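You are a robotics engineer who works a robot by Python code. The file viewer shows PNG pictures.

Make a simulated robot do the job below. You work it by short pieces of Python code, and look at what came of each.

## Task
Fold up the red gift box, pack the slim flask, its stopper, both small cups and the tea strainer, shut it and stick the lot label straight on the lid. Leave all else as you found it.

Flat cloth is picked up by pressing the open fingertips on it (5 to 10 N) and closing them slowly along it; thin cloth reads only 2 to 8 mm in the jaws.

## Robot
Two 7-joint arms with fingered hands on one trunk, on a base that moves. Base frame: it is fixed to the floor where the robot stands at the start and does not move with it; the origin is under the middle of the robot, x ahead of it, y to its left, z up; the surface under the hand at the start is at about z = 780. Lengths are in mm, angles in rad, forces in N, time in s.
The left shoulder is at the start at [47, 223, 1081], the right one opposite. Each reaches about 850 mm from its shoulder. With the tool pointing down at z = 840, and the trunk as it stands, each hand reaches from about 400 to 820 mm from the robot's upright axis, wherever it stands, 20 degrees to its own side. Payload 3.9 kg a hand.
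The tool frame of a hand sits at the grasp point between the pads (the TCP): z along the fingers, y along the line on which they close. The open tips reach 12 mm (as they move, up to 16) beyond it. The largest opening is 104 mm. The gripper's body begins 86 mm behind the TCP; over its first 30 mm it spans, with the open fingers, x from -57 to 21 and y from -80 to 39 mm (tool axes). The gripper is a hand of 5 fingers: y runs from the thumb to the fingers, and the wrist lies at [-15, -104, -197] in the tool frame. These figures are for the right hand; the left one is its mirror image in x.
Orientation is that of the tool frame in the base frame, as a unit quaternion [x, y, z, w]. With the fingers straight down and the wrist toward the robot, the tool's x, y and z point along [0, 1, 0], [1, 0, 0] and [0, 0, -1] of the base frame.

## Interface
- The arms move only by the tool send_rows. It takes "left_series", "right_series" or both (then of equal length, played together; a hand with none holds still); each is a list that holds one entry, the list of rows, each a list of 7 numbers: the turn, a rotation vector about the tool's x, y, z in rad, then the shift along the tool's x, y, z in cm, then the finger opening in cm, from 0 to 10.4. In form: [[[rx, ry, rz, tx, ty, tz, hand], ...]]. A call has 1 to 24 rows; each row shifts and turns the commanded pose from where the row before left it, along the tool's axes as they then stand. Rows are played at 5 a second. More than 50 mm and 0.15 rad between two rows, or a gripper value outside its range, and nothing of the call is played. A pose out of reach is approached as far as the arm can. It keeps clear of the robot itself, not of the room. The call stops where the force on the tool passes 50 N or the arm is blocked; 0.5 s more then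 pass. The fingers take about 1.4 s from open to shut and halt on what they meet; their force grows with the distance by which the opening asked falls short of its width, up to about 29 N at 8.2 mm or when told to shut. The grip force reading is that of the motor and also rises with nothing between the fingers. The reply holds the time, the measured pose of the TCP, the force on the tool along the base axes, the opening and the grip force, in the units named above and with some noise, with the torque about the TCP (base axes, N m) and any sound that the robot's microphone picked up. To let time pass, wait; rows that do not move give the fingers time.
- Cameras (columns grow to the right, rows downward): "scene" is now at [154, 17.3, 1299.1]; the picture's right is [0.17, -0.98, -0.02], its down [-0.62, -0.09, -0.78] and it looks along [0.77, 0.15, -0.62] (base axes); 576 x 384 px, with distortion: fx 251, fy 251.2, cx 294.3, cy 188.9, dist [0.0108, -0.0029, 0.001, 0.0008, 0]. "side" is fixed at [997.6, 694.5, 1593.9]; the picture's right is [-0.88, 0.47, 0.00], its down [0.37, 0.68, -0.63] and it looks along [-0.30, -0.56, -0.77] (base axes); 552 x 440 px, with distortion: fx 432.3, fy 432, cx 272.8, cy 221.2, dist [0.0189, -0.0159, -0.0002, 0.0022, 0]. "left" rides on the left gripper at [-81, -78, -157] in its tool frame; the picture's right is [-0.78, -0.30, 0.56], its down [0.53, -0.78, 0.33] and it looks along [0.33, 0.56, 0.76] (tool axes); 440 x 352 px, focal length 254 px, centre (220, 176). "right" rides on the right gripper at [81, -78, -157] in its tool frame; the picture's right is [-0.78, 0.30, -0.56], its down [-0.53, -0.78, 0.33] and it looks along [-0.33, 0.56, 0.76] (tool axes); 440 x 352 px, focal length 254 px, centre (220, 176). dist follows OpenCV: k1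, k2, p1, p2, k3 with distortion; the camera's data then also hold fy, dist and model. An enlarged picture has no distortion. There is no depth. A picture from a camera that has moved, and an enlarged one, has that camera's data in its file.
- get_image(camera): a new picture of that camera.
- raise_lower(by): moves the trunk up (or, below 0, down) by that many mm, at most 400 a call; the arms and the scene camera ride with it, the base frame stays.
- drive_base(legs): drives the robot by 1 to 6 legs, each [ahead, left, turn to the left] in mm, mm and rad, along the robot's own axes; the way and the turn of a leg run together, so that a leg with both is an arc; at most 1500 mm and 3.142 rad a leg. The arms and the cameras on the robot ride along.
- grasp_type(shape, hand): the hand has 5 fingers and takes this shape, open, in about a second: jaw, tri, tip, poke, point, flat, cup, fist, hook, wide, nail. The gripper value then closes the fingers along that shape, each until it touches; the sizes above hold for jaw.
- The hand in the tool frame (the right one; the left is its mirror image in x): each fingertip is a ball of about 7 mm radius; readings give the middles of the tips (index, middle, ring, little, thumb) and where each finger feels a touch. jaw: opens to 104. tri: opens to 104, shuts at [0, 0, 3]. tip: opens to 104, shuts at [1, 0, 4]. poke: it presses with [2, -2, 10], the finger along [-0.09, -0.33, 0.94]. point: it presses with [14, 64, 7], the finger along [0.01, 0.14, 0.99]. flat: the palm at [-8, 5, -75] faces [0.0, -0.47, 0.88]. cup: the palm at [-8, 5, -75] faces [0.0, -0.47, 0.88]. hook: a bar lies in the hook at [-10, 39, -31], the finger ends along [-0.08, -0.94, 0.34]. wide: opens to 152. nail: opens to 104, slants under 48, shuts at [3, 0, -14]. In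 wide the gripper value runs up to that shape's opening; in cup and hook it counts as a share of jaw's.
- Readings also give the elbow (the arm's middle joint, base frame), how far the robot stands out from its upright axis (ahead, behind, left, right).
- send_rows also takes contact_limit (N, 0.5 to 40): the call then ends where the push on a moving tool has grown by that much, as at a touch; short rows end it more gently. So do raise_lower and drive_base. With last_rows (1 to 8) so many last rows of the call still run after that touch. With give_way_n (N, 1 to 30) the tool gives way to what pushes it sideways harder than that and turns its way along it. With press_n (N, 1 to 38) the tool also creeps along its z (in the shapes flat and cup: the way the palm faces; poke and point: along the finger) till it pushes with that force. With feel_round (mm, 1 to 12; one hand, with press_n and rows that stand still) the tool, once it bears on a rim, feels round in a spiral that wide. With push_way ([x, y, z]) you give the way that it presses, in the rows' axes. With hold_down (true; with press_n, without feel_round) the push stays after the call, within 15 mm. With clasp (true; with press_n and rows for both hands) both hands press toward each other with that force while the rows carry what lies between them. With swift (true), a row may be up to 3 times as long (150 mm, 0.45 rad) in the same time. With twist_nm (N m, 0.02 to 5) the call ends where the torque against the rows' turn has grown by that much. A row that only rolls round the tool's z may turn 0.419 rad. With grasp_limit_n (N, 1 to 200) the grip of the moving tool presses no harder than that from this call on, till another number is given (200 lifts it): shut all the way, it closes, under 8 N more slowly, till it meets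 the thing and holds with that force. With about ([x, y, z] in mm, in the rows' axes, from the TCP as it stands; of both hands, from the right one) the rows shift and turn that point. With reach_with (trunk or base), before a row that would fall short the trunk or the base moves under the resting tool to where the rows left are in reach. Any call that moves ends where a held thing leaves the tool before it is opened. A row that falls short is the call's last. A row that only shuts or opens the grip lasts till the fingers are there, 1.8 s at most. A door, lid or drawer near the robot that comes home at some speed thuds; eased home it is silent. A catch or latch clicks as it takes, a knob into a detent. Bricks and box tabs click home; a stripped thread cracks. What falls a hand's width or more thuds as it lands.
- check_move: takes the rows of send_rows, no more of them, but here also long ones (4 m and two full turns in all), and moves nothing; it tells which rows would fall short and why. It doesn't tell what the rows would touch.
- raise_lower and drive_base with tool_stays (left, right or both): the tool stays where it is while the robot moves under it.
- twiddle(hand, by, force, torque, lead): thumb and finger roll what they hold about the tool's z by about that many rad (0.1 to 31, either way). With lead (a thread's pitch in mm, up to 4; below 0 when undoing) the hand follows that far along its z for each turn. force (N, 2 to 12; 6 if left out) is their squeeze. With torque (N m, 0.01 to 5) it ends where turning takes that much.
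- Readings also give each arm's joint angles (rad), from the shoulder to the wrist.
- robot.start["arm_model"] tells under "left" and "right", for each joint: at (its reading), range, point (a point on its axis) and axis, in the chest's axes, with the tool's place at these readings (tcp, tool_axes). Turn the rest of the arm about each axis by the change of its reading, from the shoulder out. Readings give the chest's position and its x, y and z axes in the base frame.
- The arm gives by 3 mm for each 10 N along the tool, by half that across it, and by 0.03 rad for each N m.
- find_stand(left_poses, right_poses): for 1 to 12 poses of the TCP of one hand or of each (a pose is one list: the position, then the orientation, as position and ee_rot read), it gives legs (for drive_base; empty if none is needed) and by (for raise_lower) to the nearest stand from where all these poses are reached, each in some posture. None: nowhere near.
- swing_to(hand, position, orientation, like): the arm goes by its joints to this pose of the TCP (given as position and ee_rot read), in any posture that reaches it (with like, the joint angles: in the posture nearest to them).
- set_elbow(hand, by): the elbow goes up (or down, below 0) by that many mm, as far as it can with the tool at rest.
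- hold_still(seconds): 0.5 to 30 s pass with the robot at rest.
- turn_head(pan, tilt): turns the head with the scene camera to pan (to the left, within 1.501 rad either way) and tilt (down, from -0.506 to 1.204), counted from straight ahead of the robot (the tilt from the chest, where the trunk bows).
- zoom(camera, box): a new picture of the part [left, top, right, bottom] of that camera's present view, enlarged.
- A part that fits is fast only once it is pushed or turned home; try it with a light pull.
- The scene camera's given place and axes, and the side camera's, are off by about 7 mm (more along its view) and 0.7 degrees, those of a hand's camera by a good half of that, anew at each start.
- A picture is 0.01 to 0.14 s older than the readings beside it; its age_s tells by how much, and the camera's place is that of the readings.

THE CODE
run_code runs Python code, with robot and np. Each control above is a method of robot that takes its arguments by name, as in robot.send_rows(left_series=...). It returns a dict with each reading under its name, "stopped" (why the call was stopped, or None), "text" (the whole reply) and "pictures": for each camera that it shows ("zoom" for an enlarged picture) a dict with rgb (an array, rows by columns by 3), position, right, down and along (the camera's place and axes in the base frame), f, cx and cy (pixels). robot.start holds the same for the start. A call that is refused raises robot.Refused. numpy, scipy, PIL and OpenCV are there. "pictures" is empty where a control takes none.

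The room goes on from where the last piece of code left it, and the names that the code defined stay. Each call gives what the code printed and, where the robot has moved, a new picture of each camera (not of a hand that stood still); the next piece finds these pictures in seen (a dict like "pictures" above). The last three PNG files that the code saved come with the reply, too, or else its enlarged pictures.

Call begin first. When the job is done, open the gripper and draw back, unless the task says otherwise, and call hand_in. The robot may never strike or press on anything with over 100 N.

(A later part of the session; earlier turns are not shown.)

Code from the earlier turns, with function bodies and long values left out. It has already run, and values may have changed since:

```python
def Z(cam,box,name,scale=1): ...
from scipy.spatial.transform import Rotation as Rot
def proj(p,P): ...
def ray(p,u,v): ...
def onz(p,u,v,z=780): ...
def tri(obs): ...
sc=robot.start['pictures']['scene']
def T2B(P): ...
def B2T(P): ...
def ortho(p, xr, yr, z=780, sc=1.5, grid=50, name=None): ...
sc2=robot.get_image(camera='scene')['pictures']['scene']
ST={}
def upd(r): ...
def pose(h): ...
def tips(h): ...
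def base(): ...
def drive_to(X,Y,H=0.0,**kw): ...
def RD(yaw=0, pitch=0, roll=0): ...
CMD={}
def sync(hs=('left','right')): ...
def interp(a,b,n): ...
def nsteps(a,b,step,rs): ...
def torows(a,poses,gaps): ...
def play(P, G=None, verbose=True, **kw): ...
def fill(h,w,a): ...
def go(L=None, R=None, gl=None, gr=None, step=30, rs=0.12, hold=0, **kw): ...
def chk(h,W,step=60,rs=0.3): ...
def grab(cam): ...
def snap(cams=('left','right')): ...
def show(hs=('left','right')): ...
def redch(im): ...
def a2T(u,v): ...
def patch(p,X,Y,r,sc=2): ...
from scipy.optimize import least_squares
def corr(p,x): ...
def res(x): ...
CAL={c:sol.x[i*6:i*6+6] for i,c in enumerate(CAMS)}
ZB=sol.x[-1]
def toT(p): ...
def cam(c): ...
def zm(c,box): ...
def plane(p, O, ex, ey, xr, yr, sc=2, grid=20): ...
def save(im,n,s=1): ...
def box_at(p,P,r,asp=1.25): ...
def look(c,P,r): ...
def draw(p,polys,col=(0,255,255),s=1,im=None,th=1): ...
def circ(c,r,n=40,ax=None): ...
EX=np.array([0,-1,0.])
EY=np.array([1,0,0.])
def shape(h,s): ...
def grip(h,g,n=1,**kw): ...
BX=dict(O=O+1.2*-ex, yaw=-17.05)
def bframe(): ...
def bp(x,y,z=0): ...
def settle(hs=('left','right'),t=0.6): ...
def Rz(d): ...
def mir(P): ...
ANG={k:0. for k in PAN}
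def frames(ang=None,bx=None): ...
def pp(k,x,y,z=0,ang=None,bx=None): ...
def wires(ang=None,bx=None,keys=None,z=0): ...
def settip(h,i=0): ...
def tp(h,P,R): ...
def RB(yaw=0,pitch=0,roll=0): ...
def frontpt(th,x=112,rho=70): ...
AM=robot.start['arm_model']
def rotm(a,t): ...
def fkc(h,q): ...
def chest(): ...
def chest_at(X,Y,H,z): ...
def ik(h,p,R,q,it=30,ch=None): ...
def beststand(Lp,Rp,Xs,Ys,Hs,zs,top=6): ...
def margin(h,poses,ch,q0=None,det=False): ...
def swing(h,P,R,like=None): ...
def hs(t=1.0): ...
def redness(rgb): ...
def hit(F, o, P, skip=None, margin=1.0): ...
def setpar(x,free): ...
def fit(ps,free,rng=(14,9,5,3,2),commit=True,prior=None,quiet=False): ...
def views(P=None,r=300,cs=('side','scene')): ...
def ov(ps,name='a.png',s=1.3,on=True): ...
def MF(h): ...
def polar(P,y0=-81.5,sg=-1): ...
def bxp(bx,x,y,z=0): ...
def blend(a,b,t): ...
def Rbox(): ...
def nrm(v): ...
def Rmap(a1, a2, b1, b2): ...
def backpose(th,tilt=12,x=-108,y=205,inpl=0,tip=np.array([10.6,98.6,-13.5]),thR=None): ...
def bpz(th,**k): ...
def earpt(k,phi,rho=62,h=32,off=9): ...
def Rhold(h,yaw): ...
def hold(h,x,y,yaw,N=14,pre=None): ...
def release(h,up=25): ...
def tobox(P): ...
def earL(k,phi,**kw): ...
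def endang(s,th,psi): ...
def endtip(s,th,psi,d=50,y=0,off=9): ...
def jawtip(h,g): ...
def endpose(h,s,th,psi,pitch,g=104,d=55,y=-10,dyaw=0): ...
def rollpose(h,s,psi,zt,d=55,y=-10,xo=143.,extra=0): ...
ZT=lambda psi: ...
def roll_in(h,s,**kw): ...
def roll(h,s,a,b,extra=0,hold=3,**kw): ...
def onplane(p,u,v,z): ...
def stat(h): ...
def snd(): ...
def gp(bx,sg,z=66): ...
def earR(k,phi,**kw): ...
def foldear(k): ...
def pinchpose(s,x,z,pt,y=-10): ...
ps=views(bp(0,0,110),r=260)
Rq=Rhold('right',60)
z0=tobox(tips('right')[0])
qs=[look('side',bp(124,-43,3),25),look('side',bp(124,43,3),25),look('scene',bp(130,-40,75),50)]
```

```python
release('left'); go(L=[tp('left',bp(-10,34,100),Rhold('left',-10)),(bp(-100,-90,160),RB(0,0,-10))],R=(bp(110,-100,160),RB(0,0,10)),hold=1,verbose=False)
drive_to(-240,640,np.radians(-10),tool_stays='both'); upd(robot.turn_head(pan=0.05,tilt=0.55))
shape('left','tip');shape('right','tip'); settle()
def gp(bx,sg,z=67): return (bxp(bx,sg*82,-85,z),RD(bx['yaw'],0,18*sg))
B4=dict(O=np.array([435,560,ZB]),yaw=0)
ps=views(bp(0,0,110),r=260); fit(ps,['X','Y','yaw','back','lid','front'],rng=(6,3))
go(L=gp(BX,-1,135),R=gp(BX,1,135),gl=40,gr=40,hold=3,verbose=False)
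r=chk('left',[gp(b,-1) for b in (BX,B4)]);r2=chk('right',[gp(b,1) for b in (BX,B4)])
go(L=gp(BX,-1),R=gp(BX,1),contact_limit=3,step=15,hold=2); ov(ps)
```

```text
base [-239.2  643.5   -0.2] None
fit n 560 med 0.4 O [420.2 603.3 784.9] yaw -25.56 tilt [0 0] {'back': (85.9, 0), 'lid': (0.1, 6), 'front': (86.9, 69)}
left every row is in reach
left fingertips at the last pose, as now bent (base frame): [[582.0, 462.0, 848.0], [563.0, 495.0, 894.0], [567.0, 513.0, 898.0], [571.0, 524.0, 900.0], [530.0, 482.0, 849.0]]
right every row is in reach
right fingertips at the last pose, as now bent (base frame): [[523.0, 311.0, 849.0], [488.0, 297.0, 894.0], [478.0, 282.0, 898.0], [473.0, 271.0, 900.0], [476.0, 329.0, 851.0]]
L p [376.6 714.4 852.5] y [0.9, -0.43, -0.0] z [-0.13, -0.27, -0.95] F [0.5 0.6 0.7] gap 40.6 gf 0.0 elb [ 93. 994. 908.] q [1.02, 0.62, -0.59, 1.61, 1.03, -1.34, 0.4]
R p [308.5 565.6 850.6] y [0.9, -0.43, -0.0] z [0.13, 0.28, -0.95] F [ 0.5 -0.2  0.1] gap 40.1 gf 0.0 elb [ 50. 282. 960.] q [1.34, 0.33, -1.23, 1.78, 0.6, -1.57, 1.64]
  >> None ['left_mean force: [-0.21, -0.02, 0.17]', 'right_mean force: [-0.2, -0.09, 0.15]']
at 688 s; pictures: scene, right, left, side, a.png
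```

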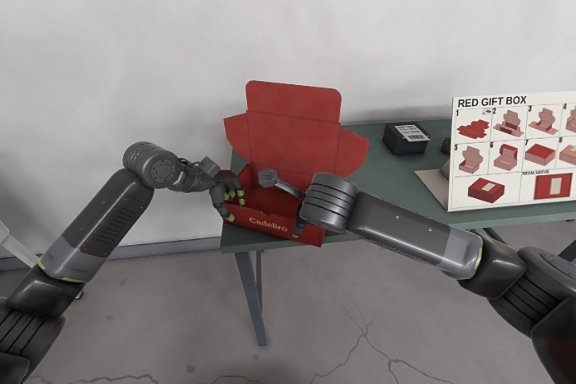

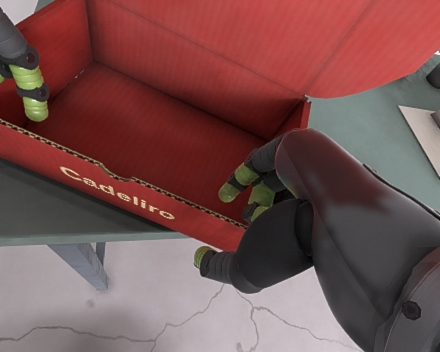

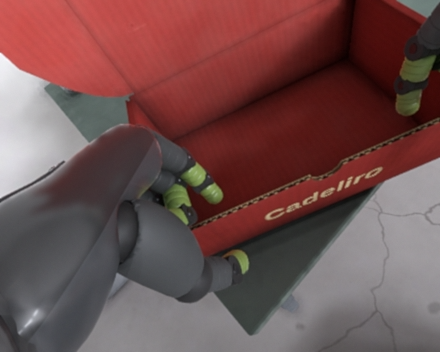

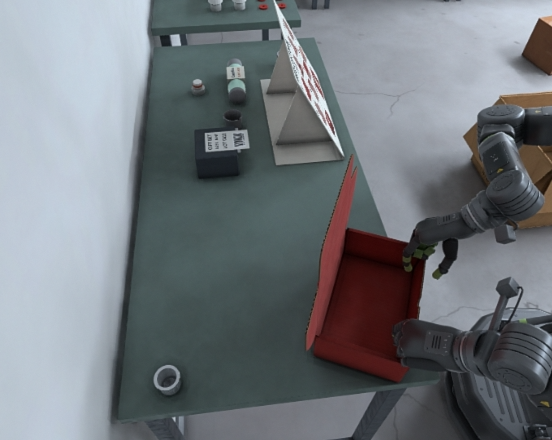

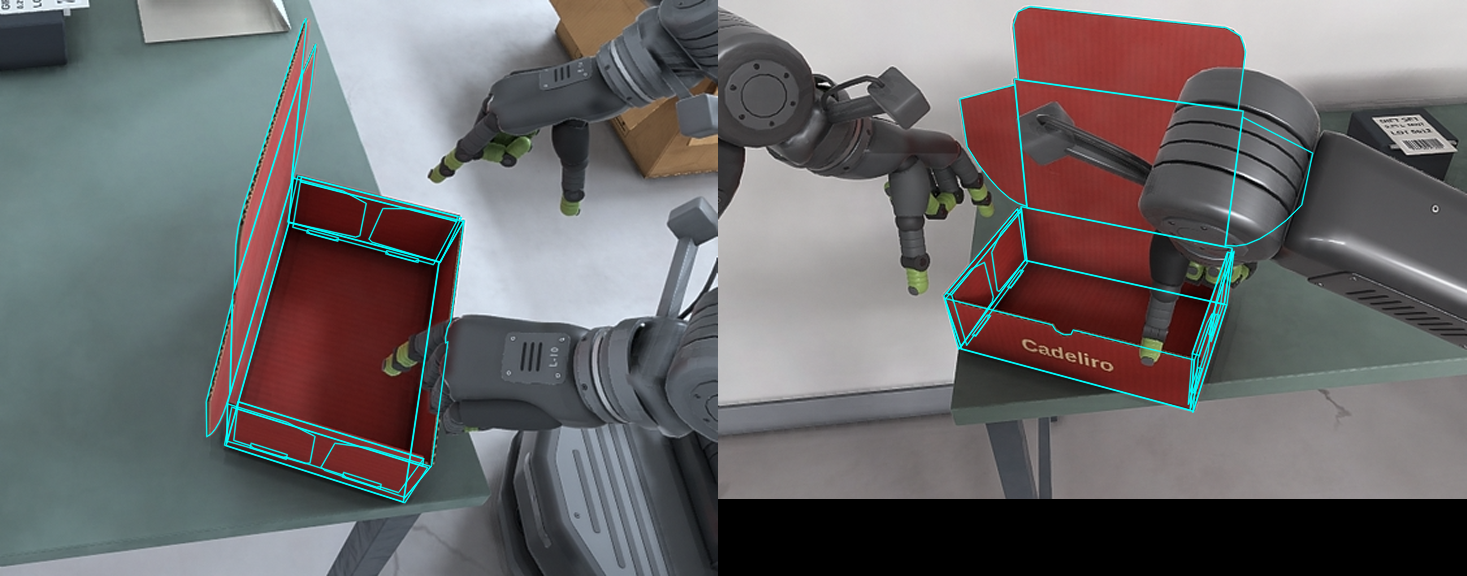

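```python
play({'left':[CMD['left']]*8,'right':[CMD['right']]*8},{'left':0,'right':0},grasp_limit_n=12,verbose=False)
B0=dict(O=BX['O'].copy(),yaw=BX['yaw'])
seq=[blend(B0,B4,t) for t in (0,.25,.5,.75,1)]
r=go(L=[gp(b,-1,68) for b in seq],R=[gp(b,1,68) for b in seq],step=8,hold=3,contact_limit=8)
if not r['stopped']:
    go(L=gp(B4,-1,67),R=gp(B4,1,67),verbose=False)
    play({'left':[CMD['left']]*4,'right':[CMD['right']]*4},{'left':35,'right':35},verbose=False)
    go(L=[gp(B4,-1,135),(bxp(B4,-200,-150,200),RD())],R=[gp(B4,1,135),(bxp(B4,200,-150,200),RD())],step=20,hold=1)
    BX.update(O=B4['O'].copy(),yaw=0.)
    ps=views(bp(0,0,110),r=260); fit(ps,['X','Y','yaw','back','lid','front'],rng=(12,6,3)); ov(ps)
```

```text
L p [350.  641.9 852.5] y [1.0, -0.0, -0.0] z [-0.0, -0.31, -0.95] F [-0.1 -0.9  0.3] gap 0.5 gf 12.2 elb [106. 942. 887.] q [1.0, 0.44, -0.7, 1.82, 0.55, -1.55, 1.06]
R p [350.5 476.3 852.7] y [1.0, -0.01, 0.0] z [0.0, 0.31, -0.95] F [-0.3  1.7 -0.2] gap 0.2 gf 12.1 elb [ 17. 211. 980.] q [1.36, 0.56, -1.15, 1.58, 1.0, -1.13, 0.9]
  >> None ['left_mean force: [-0.44, -0.19, 0.9]', 'left_touch: [[-2.0, 0.0, 4.6], -, -, -, [-1.9, -3.0, 2.5]]', 'right_mean force: [0.15, 0.24, -0.84]', 'right_touch: [[1.3, 2.7, 4.4], -, -, -, [1.6, -0.2, 1.6]]']
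L p [283.2 761.9 983.8] y [1.0, -0.0, -0.0] z [-0.0, 0.0, -1.0] F [ 0.1 -0.1 -1.1] gap 35.2 gf 0.1 elb [ 120. 1036. 1036.] q [1.51, 0.8, -0.93, 2.07, 1.01, -1.88, 1.15]
R p [284.6 359.6 983.9] y [1.0, -0.0, 0.0] z [0.0, 0.01, -1.0] F [ 0.   0.2 -0.1] gap 34.0 gf 0.0 elb [ -26.  156. 1064.] q [1.63, 0.79, -1.1, 1.79, 1.15, -1.51, 0.74]
fit n 642 med 0.67 O [435.4 561.1 784.9] yaw 1.45 tilt [0 0] {'back': (85.7, 33), 'lid': (1.0, 5), 'front': (86.3, 92)}
at 703 s; pictures: scene, right, left, side, a.png
```

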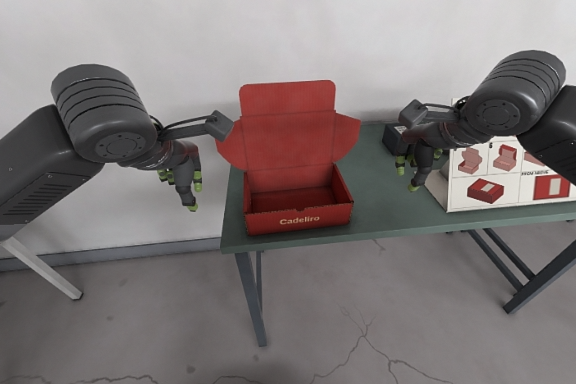

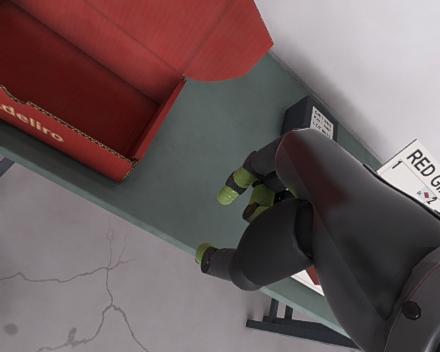

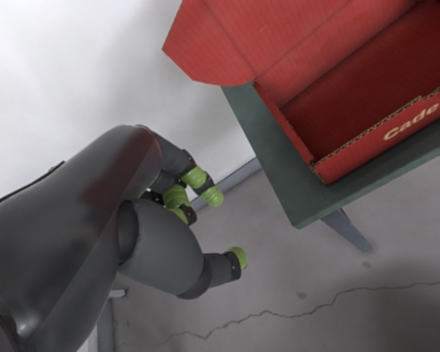

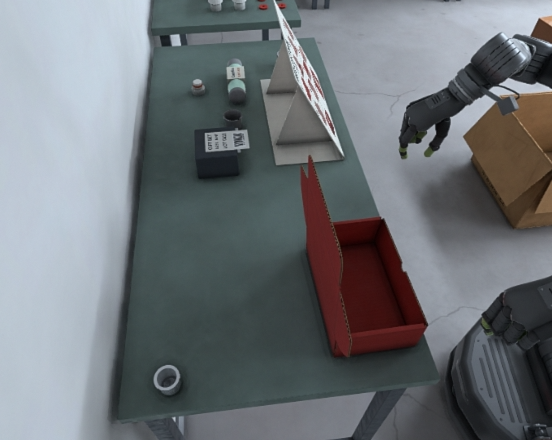

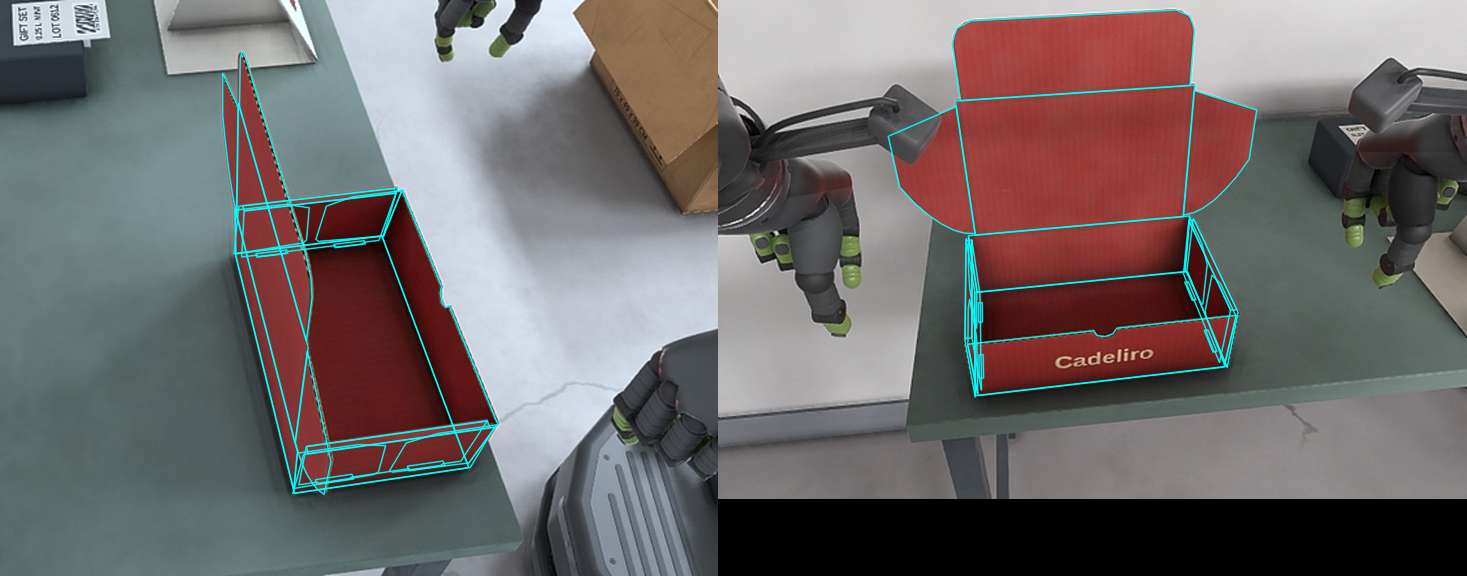

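```python
upd(robot.raise_lower(by=150)); settle(); 
shape('left','tri'); shape('right','jaw'); settle()
drive_to(-200,100,0); settle(); show()
x,y,h=base()
go(L=((x+430,y+260,1170),RD()),R=((x+450,y-260,1170),RD()),hold=1)
drive_to(0,-200,0); upd(robot.turn_head(pan=0,tilt=0.75)); settle(); show(); print(chest()[0])
```

```text
base [-193.   122.9    0. ] None
L p [ 300.8  331.3 1135.3] y [0.98, 0.18, 0.0] z [0.0, 0.0, -1.0] F [0.  0.2 0. ] gap 97.0 gf 0.2 elb [  72.  533. 1148.] q [1.22, 0.64, -0.73, 1.93, 0.81, -1.96, 0.95]
R p [ 375.5  -62.3 1136.2] y [0.98, 0.18, 0.0] z [0.0, -0.0, -1.0] F [ 0.4  0.1 -0.8] gap 96.1 gf 0.1 elb [  94. -276. 1167.] q [1.3, 0.62, -0.8, 1.63, 0.95, -1.64, 0.55]
  >> None ['left_mean force: [0.07, 0.4, 0.13]', 'right_mean force: [0.12, 0.12, 0.18]']
L p [ 239.2  380.9 1168.4] y [1.0, 0.0, 0.0] z [0.0, -0.0, -1.0] F [ 0.8 -0.6 -0.5] gap 97.0 gf 0.0 elb [   1.  615. 1200.] q [1.36, 1.0, -0.79, 2.11, 1.2, -1.78, 0.89]
R p [ 255.8 -137.9 1172.6] y [1.0, 0.0, -0.0] z [-0.0, 0.0, -1.0] F [-0.6 -0.1 -1.5] gap 96.1 gf 0.2 elb [  15. -362. 1194.] q [1.33, 0.98, -0.75, 2.06, 1.17, -1.79, 0.84]
base [   0.1 -199.2    0. ] None
L p [ 433.3   58.9 1168.2] y [1.0, -0.01, -0.0] z [-0.0, 0.0, -1.0] F [-0.  -0.2  1. ] gap 97.0 gf 0.1 elb [ 198.  289. 1198.] q [1.36, 0.99, -0.79, 2.1, 1.2, -1.78, 0.88]
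R p [ 448.5 -460.3 1171.8] y [1.0, -0.0, -0.0] z [-0.0, 0.0, -1.0] F [ 0.4 -0.3  0.8] gap 96.1 gf 0.0 elb [ 210. -688. 1194.] q [1.33, 0.98, -0.75, 2.06, 1.17, -1.79, 0.84]
  >> None ['left_mean force: [0.15, -0.02, -0.21]', 'right_mean force: [0.01, 0.51, 0.24]']
[ -24.8 -200.3 1228.8]
at 721 s; pictures: scene, right, left, side
```

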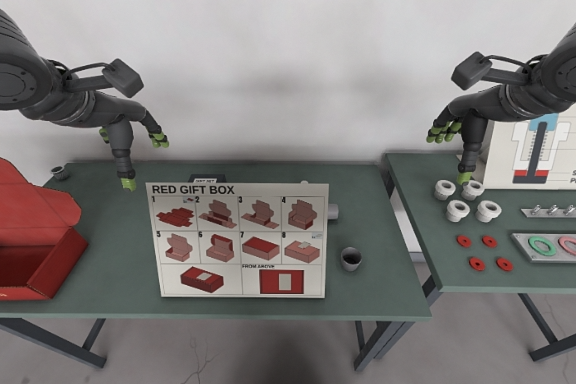

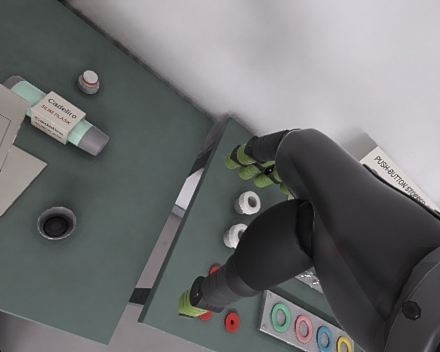

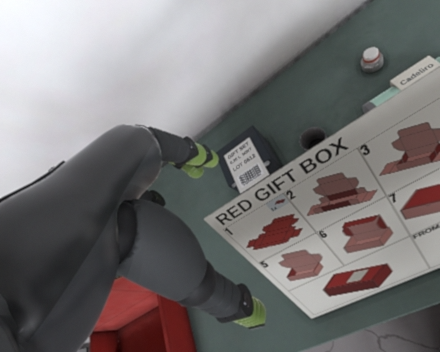

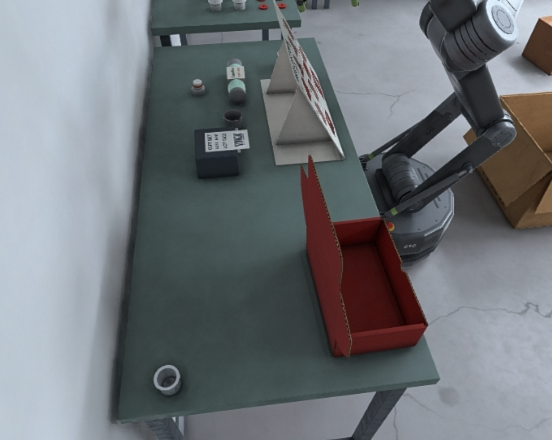

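```python
sc3=cam('scene')
go(L=((640,90,1150),RD(0,-10)),R=((650,-380,1130),RD(0,-10)),hold=3)
FL=[look('right',[645,-235,812],135),look('left',[645,-235,812],135),look('side',[645,-235,812],110)]
ov(FL,'a.png',s=1.2,on=False)
C1=[look('left',[665,-35,810],45),look('right',[665,-35,810],45),look('side',[665,-35,810],45)]
SP=[look('left',[770,-225,805],45),look('right',[770,-225,805],45),look('side',[770,-225,805],45)]
ov(C1,'b.png',s=1,on=False);ov(SP,'c.png',s=1,on=False)
```

```text
L p [ 638.2   91.1 1149.7] y [0.98, -0.0, -0.17] z [-0.17, -0.0, -0.98] F [ 0.3  0.3 -0.9] gap 97.0 gf 0.2 elb [ 304.  178. 1233.] q [1.55, 0.52, -0.94, 0.97, 1.02, -1.6, 0.29]
R p [ 651.4 -379.8 1131.7] y [0.99, 0.0, -0.17] z [-0.17, 0.01, -0.99] F [-0.4  0.   0.1] gap 96.1 gf 0.1 elb [ 331. -523. 1223.] q [1.52, 0.36, -0.96, 0.98, 0.94, -1.6, 0.47]
  >> None ['left_mean force: [0.21, 0.15, -0.1]', 'right_mean force: [0.35, -0.24, 0.01]']
Traceback (most recent call last):
  File "code88", line 6, in <module>
    C1=[look('left',[665,-35,810],45),look('right',[665,-35,810],45),look('side',[665,-35,810],45)]
                                      ~~~~^^^^^^^^^^^^^^^^^^^^^^^^^^
  File "code18", line 8, in look
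    b=[max(0,b[0]),max(0,b[1]),min(W,b[2]),min(H,b[3])]; return zm(c,b)
                                                                ~~^^^^^
  File "code17", line 11, in zm
    def zm(c,box): return toT(corr(robot.zoom(camera=c,box=[int(round(b)) for b in box])['pictures']['zoom'],CAL[c]))
                                   ~~~~~~~~~~^^^^^^^^^^^^^^^^^^^^^^^^^^^^^^^^^^^^^^^^^^^
Refused: -40 is not a number from 0 to 440
at 727 s; pictures: scene, right, left, side, a.png
```

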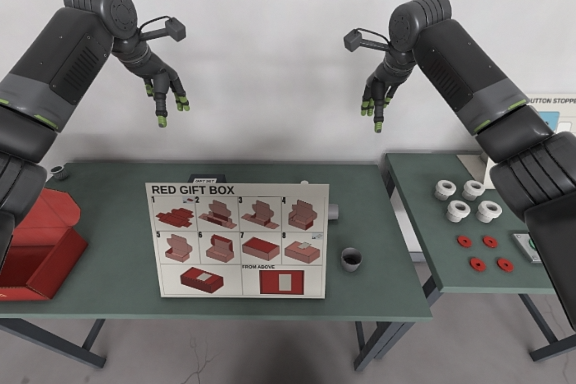

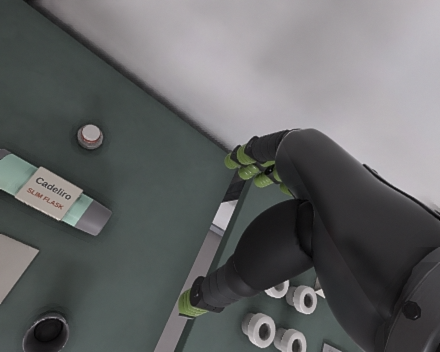

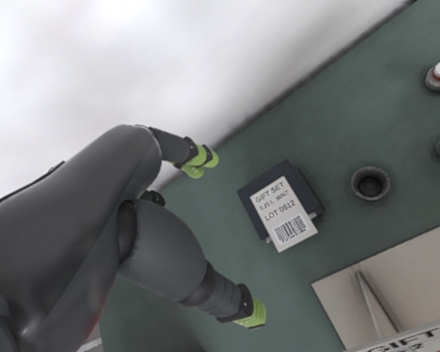

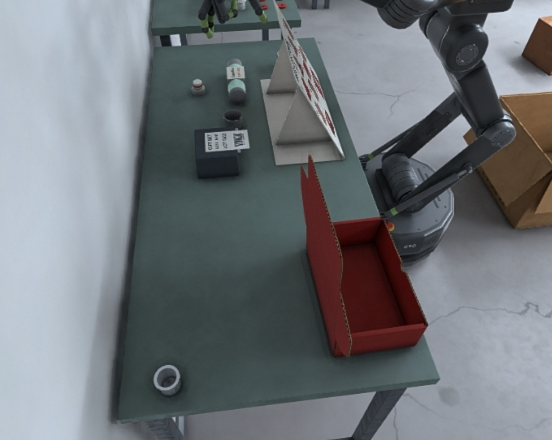

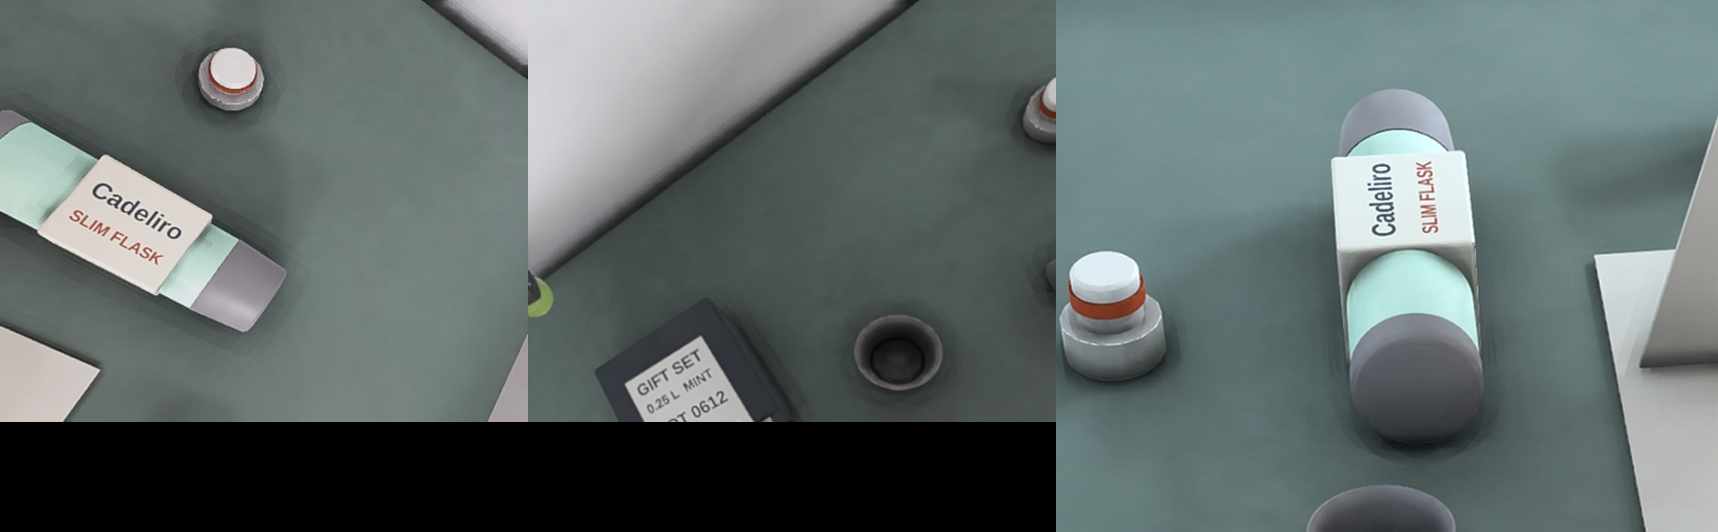

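```python
SL=[]
for a,b in [((107,156),(1339,250)),((212,216),(1332,157)),((159,293),(1464,152)),((39,232),(1474,244))]:
    X,e=tri([(FL[0],a[0]/1.2,a[1]/1.2),(FL[2],(b[0]-1056)/1.2,b[1]/1.2)]); SL.append(X); print(X,np.round(e,1))
C2a=look('right',[461,-362,810],45); SPa=look('right',[770,-225,805],45); C1a=look('left',[665,-35,810],45)
go(R=((640,-250,1130),RD(0,-10)),L=((640,130,1150),None),hold=3,verbose=False)
q=look('right',[645,-235,812],135)
save(plane(q,[0,0,811],EX,EY,(90,380),(590,700),sc=3.5,grid=10),'a.png')
C1=[C1a,look('right',[665,-35,810],45),look('side',[665,-35,810],45)]
SP=[SPa,look('right',[770,-225,805],45),look('side',[770,-225,805],45)]
C2=[C2a,look('scene',[461,-362,810],45)]
ov(C1+C2[:1],'b.png',s=0.9,on=False);ov(SP+C2[1:],'c.png',s=0.9,on=False)
print([q['rgb'].shape for q in C1+SP+C2])
```

```text
[ 664.9 -208.3  835.8] [0.4 0.4]
[ 663.6 -276.3  836.6] [0.6 0.6]
[ 608.8 -277.5  834.4] [0.3 0.3]
[ 610.2 -206.7  835.5] [0.5 0.5]
[(352, 440, 3), (352, 440, 3), (443, 552, 3), (352, 440, 3), (352, 440, 3), (443, 552, 3), (352, 440, 3), (384, 576, 3)]
at 733 s; pictures: scene, right, left, side, a.png, b.png, c.png
```

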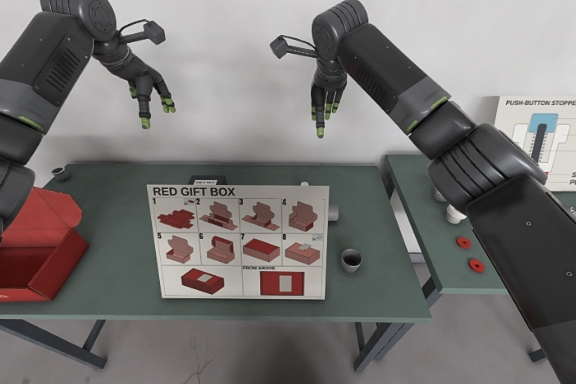

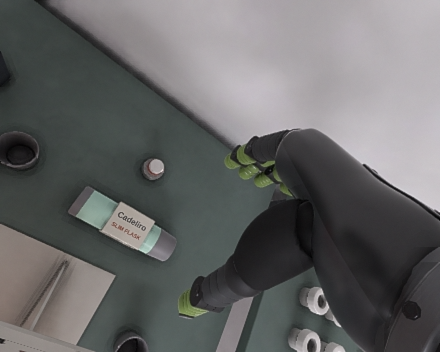

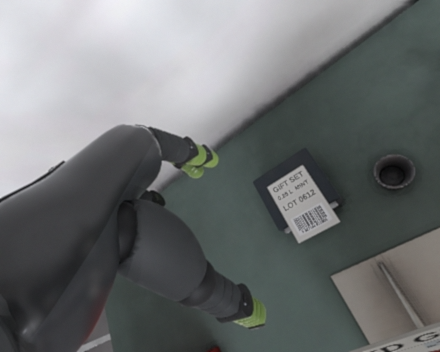

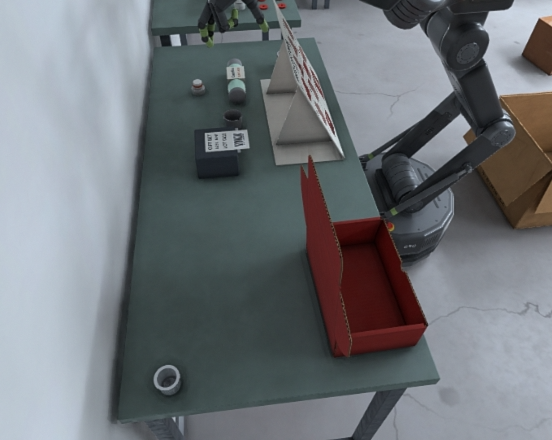

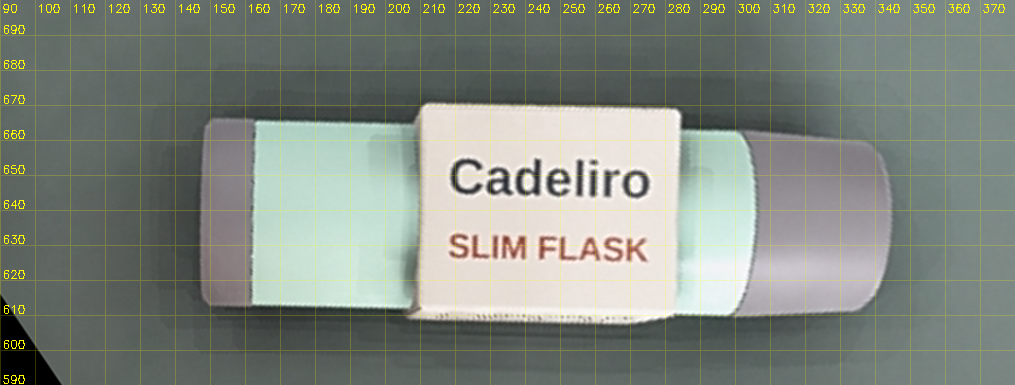

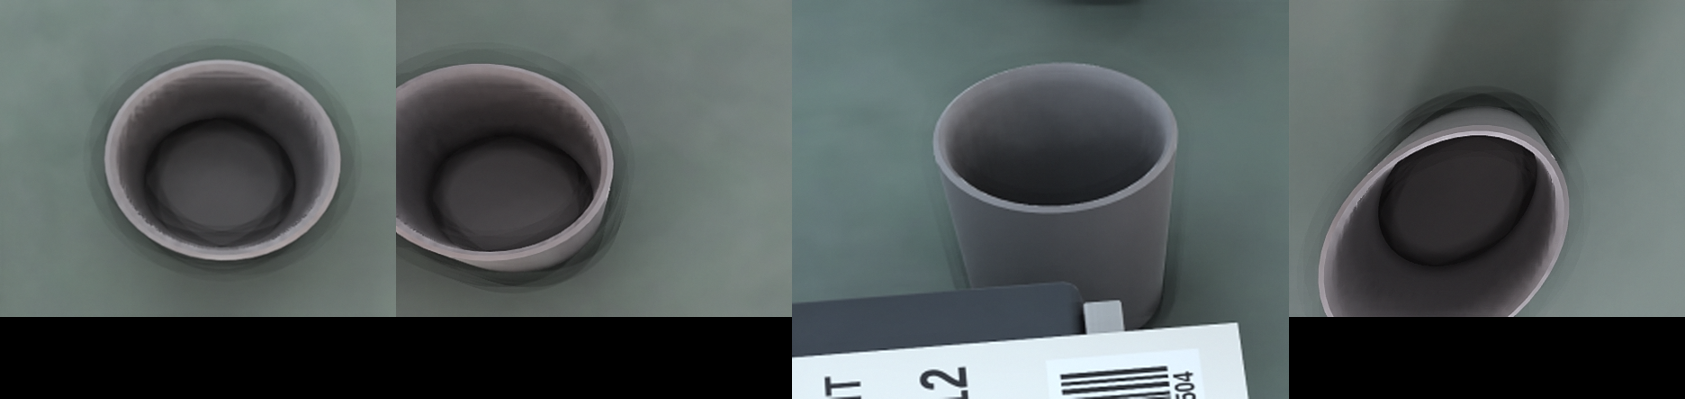

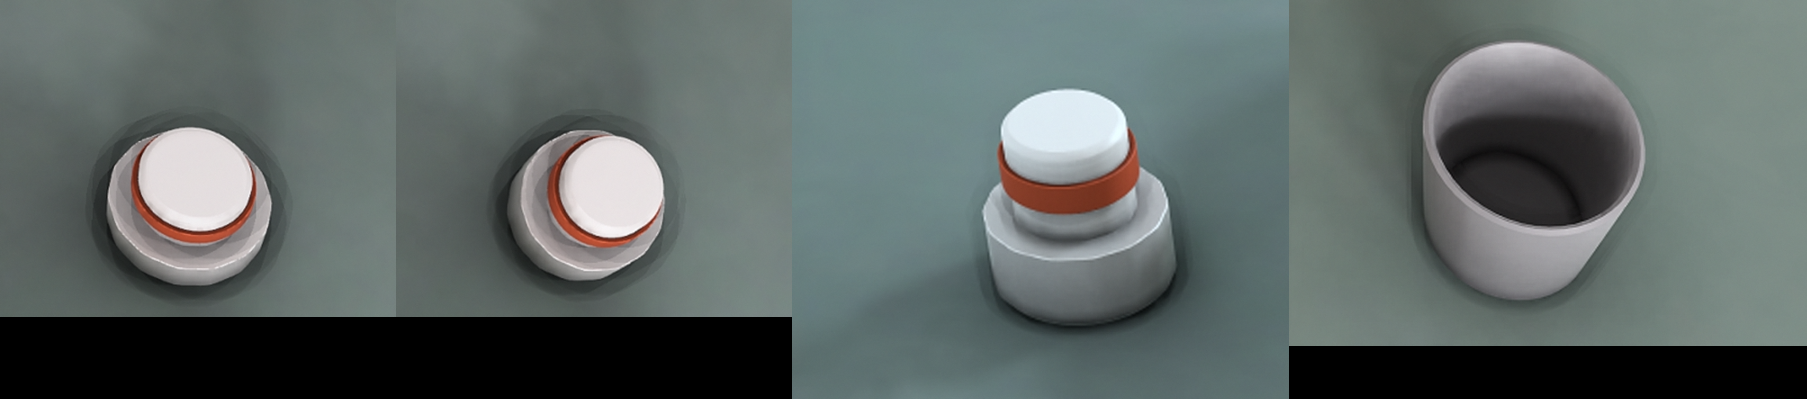

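```python
k=0.9
CUP1,e=tri([(C1[0],222/k,160/k),(C1[2],263/k,138/k)]);print(CUP1,e)
STP,e=tri([(SP[0],195/k,176/k),(SP[1],215/k,184/k),(SP[2],272/k,120/k)]);print(STP,e)
CUP2=onplane(C2[1],245/k,138/k,CUP1[2]);print(CUP2)
ZTAB=782
ims=[draw(q,[circ(CUP1,24.5),circ([*CUP1[:2],ZTAB],20)]) for q in (C1[0],C1[2])]+[draw(q,[circ(CUP2,24.5),circ([*CUP2[:2],ZTAB],20)]) for q in C2]
save(np.hstack([i[:350] for i in ims]),'a.png')
ims=[draw(q,[circ(STP,12),circ([*STP[:2],ZTAB],19),circ([*STP[:2],ZTAB+18],19)]) for q in SP]
save(np.hstack([i[:350] for i in ims]),'b.png')
s_=cam('side'); c_=cam('scene')
print(tri([(c_,328.5,184),(toT(corr(sc2,CAL['scene'])),399,86)]), tri([(c_,147,184),(toT(corr(sc2,CAL['scene'])),149,95),(toT(corr(sc,CAL['scene'])),373,171)]))
d=ray(c_,328.5,184); print(c_['position']+d*(1048-c_['position'][2])/d[2])
```

```text
[659.9 -38.4 823.5] [np.float64(0.5316858588081924), np.float64(0.5316858588082054)]
[ 760.9 -230.3  820.9] [np.float64(0.9219959710894527), np.float64(0.6806802742788645), np.float64(0.472901951905939)]
[ 461.7 -355.   823.5]
(array([ 525.5, -275.8, 1041. ]), [np.float64(0.513125267141746), np.float64(0.5131252671415201)]) (array([ 517. ,  146.1, 1044.9]), [np.float64(0.39129248962976415), np.float64(0.6824241111081195), np.float64(0.44608300851705757)])
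[ 518.6 -274.3 1048. ]
at 735 s; pictures: b.png
```

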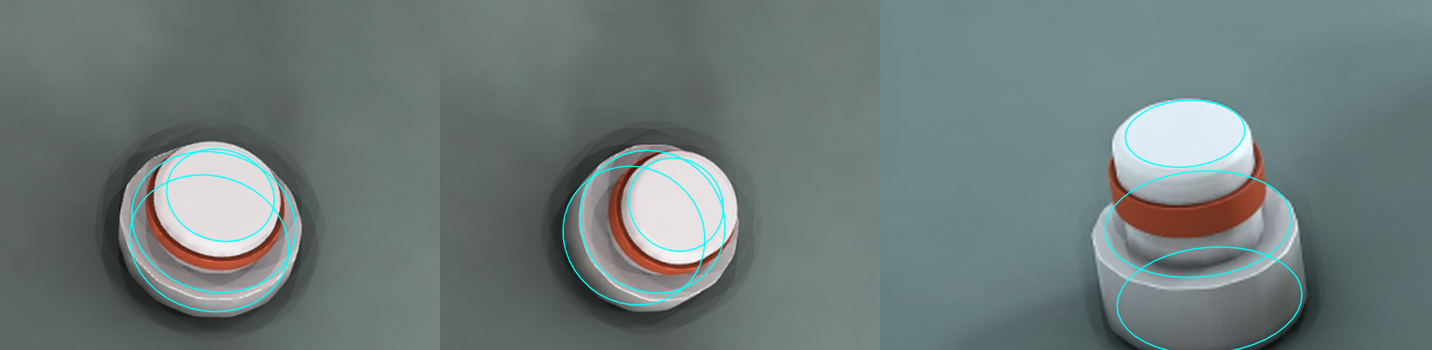

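View /workdir/runs/start0/a.png

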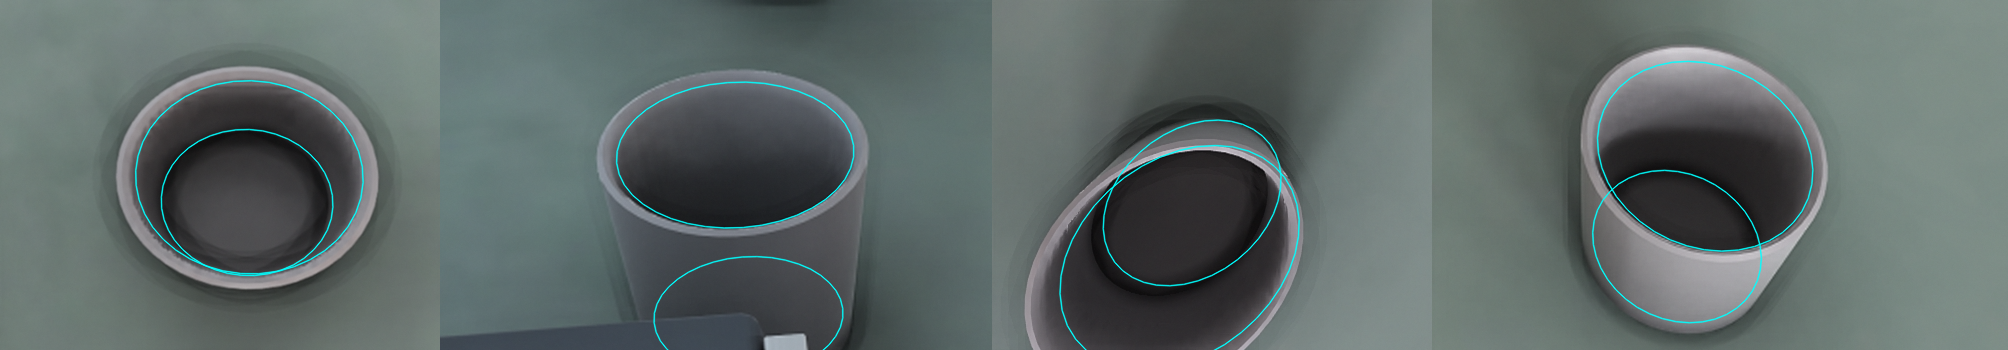

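```python
CUP2=np.array([460,-354,823.5]); STP=np.array([759.5,-231.5,821])
def armcaps(h,q=None,ch=None):
    c,Rc=ch or chest(); t,R,pts,ax=fkc(h,ST[h+'_joint angles'] if q is None else q); pts=c+pts@Rc.T; t=c+Rc@t; R=Rc@R; sg=1 if h=='right' else -1
    a6=Rc@ax[5]
    return {'upper':(pts[1],pts[3],62),'fore':(pts[3],pts[5],50),'wrist':(pts[5]-a6*25,pts[5]+a6*25,58),'hand':(pts[5],t+R@[-15*sg,0,-85],48),'cam':(t+R@[81*sg,-78,-157],t+R@[30*sg,-90,-185],26)}
def segpts(a,b): return a+np.linspace(0,1,25)[:,None]*(b-a)
def carddist(P):
    o=np.array([369,-276,782.]);u=np.array([0,1.,0]);v=np.array([518,-276,1046.])-o;L=np.linalg.norm(v);v=v/L
    d=P-o; c=o+np.clip(d@u,0,424)[:,None]*u+np.clip(d@v,0,L)[:,None]*v; return np.linalg.norm(P-c,axis=1).min()
def clear(h,q=None,ch=None): return {k:round(carddist(segpts(a,b))-r) for k,(a,b,r) in armcaps(h,q,ch).items()}
RFL=RD(-1.2,-22); PFL=np.array([637.3,-238,815])
for st in [(70,-170,1180),(70,-250,1180),(70,-300,1200),(100,-250,1200)]:
    ch=chest_at(st[0],st[1],0,st[2]); q,e,pts=ik('right',PFL,RFL,ST['right_joint angles'],ch=ch); print(st,np.round(q,2).tolist(),round(e,1),pts[3],clear('right',q,ch))
```

```text
(70, -170, 1180) [1.19, 0.24, -1.26, 1.09, 0.92, -1.37, 0.83] 0.0 [ 388.  -453.9 1051.2] {'upper': 150, 'fore': -3, 'wrist': 22, 'hand': 49, 'cam': 83}
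(70, -250, 1180) [1.23, 0.03, -1.3, 0.9, 0.91, -1.35, 0.88] 0.0 [ 397.5 -463.2 1060. ] {'upper': 156, 'fore': 0, 'wrist': 21, 'hand': 49, 'cam': 83}
(70, -300, 1200) [1.23, -0.18, -1.32, 0.59, 0.91, -1.25, 0.82] 0.0 [ 384.9 -444.4 1087.3] {'upper': 155, 'fore': -6, 'wrist': 22, 'hand': 49, 'cam': 83}
(100, -250, 1200) [1.16, 0.08, -1.32, 1.03, 0.87, -1.36, 0.96] 0.0 [ 415.3 -479.8 1063.2] {'upper': 164, 'fore': 7, 'wrist': 20, 'hand': 49, 'cam': 83}
at 735 s; pictures: none, as the robot has not moved
```

```python
def ikq3(h,p,R,q,q3,ch):
    c,Rc=ch; pc=Rc.T@(p-c); Rcs=Rc.T@R; q=np.array(q,float); rg=AM[h]['rg']
    def f(x):
        qq=np.r_[x[:2],q3,x[2:]]; t,Rt,_,_=fkc(h,qq); return np.r_[pc-t,300*Rot.from_matrix(Rcs@Rt.T).as_rotvec()]
    idx=[0,1,3,4,5,6]; s=least_squares(f,np.clip(q[idx],rg[idx,0]+.01,rg[idx,1]-.01),bounds=(rg[idx,0],rg[idx,1])); qq=np.r_[s.x[:2],q3,s.x[2:]]
    return qq,np.linalg.norm(s.fun),c+fkc(h,qq)[2]@Rc.T
for roll_ in (0,10):
  R_=RD(-1.2,-22,roll_)
  for st in [(100,-230,1200),(100,-230,1250)]:
    ch=chest_at(st[0],st[1],0,st[2])
    for q3 in (-1.0,-1.4,-1.8,-2.2):
        q,e,pts=ikq3('right',PFL,R_,ST['right_joint angles'],q3,ch); print(roll_,st,np.round(q,2).tolist(),round(e,1),pts[3],clear('right',q,ch))
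```

```text
0 (100, -230, 1200) [0.99, 0.07, -1.0, 1.08, 0.61, -1.49, 0.81] 0.0 [ 392.4 -458.5 1021.2] {'upper': 145, 'fore': 0, 'wrist': 22, 'hand': 49, 'cam': 83}
0 (100, -230, 1200) [1.19, 0.14, -1.4, 1.08, 0.95, -1.33, 0.98] 0.0 [ 418.5 -481.2 1073.3] {'upper': 166, 'fore': 8, 'wrist': 20, 'hand': 49, 'cam': 83}
0 (100, -230, 1200) [1.41, 0.14, -1.8, 1.08, 1.27, -1.12, 1.09] 0.0 [ 436.8 -479.4 1131.6] {'upper': 173, 'fore': 13, 'wrist': 18, 'hand': 49, 'cam': 83}
0 (100, -230, 1200) [1.6, 0.05, -2.2, 1.08, 1.62, -0.89, 1.12] 0.0 [ 444.7 -453.2 1188.3] {'upper': 177, 'fore': 17, 'wrist': 18, 'hand': 49, 'cam': 83}
0 (100, -230, 1250) [0.92, 0.02, -1.0, 0.93, 0.56, -1.36, 0.77] 0.0 [ 379.6 -443.2 1059.3] {'upper': 148, 'fore': -7, 'wrist': 23, 'hand': 49, 'cam': 83}
0 (100, -230, 1250) [1.1, 0.09, -1.4, 0.93, 0.9, -1.22, 0.93] 0.0 [ 405.3 -462.5 1101.5] {'upper': 163, 'fore': 3, 'wrist': 20, 'hand': 49, 'cam': 83}
0 (100, -230, 1250) [1.28, 0.08, -1.8, 0.93, 1.23, -1.05, 1.03] 0.0 [ 425.2 -461.  1149.7] {'upper': 169, 'fore': 10, 'wrist': 19, 'hand': 49, 'cam': 83}
0 (100, -230, 1250) [1.45, 0.0, -2.2, 0.93, 1.59, -0.85, 1.07] 0.0 [ 436.3 -438.7 1196.9] {'upper': 174, 'fore': 14, 'wrist': 19, 'hand': 49, 'cam': 83}
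10 (100, -230, 1200) [0.97, 0.17, -1.0, 1.16, 0.76, -1.36, 0.82] 0.0 [ 386.5 -491.3 1016.1] {'upper': 175, 'fore': 26, 'wrist': 22, 'hand': 50, 'cam': 82}
10 (100, -230, 1200) [1.18, 0.25, -1.4, 1.16, 1.06, -1.17, 0.97] 0.0 [ 412.5 -514.3 1070.6] {'upper': 198, 'fore': 31, 'wrist': 20, 'hand': 50, 'cam': 82}
10 (100, -230, 1200) [1.4, 0.24, -1.8, 1.16, 1.35, -0.96, 1.07] 0.0 [ 432.1 -512.6 1130.3] {'upper': 203, 'fore': 33, 'wrist': 19, 'hand': 50, 'cam': 82}
10 (100, -230, 1200) [1.6, 0.15, -2.2, 1.16, 1.69, -0.72, 1.08] 0.0 [ 443.1 -485.8 1188.8] {'upper': 203, 'fore': 33, 'wrist': 19, 'hand': 50, 'cam': 82}
10 (100, -230, 1250) [0.9, 0.12, -1.0, 1.02, 0.72, -1.24, 0.76] 0.0 [ 374.2 -475.8 1052.9] {'upper': 176, 'fore': 21, 'wrist': 23, 'hand': 50, 'cam': 82}
10 (100, -230, 1250) [1.08, 0.19, -1.4, 1.02, 1.02, -1.07, 0.9] 0.0 [ 400.6 -496.  1098.3] {'upper': 193, 'fore': 27, 'wrist': 21, 'hand': 50, 'cam': 82}
10 (100, -230, 1250) [1.27, 0.18, -1.8, 1.02, 1.32, -0.88, 1.0] 0.0 [ 422.3 -494.4 1149. ] {'upper': 198, 'fore': 30, 'wrist': 19, 'hand': 50, 'cam': 82}
10 (100, -230, 1250) [1.45, 0.1, -2.2, 1.02, 1.67, -0.67, 1.02] 0.0 [ 436.5 -471.  1198.7] {'upper': 199, 'fore': 31, 'wrist': 19, 'hand': 50, 'cam': 82}
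at 735 s; pictures: none, as the robot has not moved
```

```python
RFL=RD(-1.2,-25,10); PFL=np.array([637.3,-238,817])
go(L=((470,130,1190),RD()),R=((560,-260,1150),RD(0,-15,5)),hold=1,verbose=False)
upd(robot.raise_lower(by=-25)); drive_to(92,-230,0); settle(); print(chest()[0],clear('left'),clear('right'))
go(R=(PFL+[10,-20,250],RFL),gr=78,hold=2); print(clear('right'))
r=chk('right',[(PFL+[0,0,100],RFL),(PFL,RFL)])
if 'every row' in r['text']:
  for dz in (170,110,60):
    r=go(R=(PFL+[0,0,dz],RFL),contact_limit=4,hold=1); c=clear('right'); print(c)
    if r['stopped'] or min(c.values())<12: break
```

```text
base [  97.3 -229.2   -0. ] None
[  73.4 -228.5 1209.1] {'upper': 203, 'fore': 199, 'wrist': 260, 'hand': 164, 'cam': 254} {'upper': 198, 'fore': 189, 'wrist': 242, 'hand': 180, 'cam': 250}
R p [ 647.6 -259.5 1066. ] y [0.91, 0.05, -0.41] z [-0.42, 0.17, -0.89] F [ 0.2 -0.2  0.1] gap 78.8 gf 0.0 elb [ 429. -494. 1147.] q [1.36, 0.17, -0.85, 1.19, 1.01, -1.8, 0.82]
  >> None ['left_mean force: [-0.08, 0.01, 0.51]', 'right_mean force: [0.24, 0.42, -0.26]']
{'upper': 193, 'fore': 163, 'wrist': 199, 'hand': 141, 'cam': 216}
right every row is in reach
right fingertips at the last pose, as now bent (base frame): [[548.0, -459.0, 795.0], [542.0, -475.0, 792.0], [538.0, -491.0, 792.0], [537.0, -510.0, 802.0], [466.0, -439.0, 834.0]]
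R p [ 638.  -237.8  984.7] y [0.91, 0.05, -0.41] z [-0.42, 0.17, -0.89] F [ 0.8 -0.3  0.6] gap 79.0 gf 0.0 elb [ 421. -505. 1120.] q [1.27, 0.21, -1.04, 1.24, 1.05, -1.61, 0.9]
{'upper': 196, 'fore': 110, 'wrist': 120, 'hand': 100, 'cam': 144}
R p [ 637.5 -239.9  926.3] y [0.91, 0.05, -0.42] z [-0.42, 0.17, -0.89] F [ 0.  -0.9 -0.3] gap 79.0 gf 0.1 elb [ 411. -504. 1092.] q [1.18, 0.21, -1.07, 1.21, 0.99, -1.51, 0.88]
{'upper': 194, 'fore': 72, 'wrist': 72, 'hand': 82, 'cam': 106}
R p [ 635.8 -237.9  879.4] y [0.91, 0.05, -0.41] z [-0.42, 0.17, -0.89] F [ 0.3  0.  -0.6] gap 79.0 gf 0.1 elb [ 401. -500. 1069.] q [1.11, 0.2, -1.09, 1.17, 0.95, -1.43, 0.86]
{'upper': 190, 'fore': 45, 'wrist': 41, 'hand': 66, 'cam': 88}
at 755 s; pictures: scene, right, left, side
```

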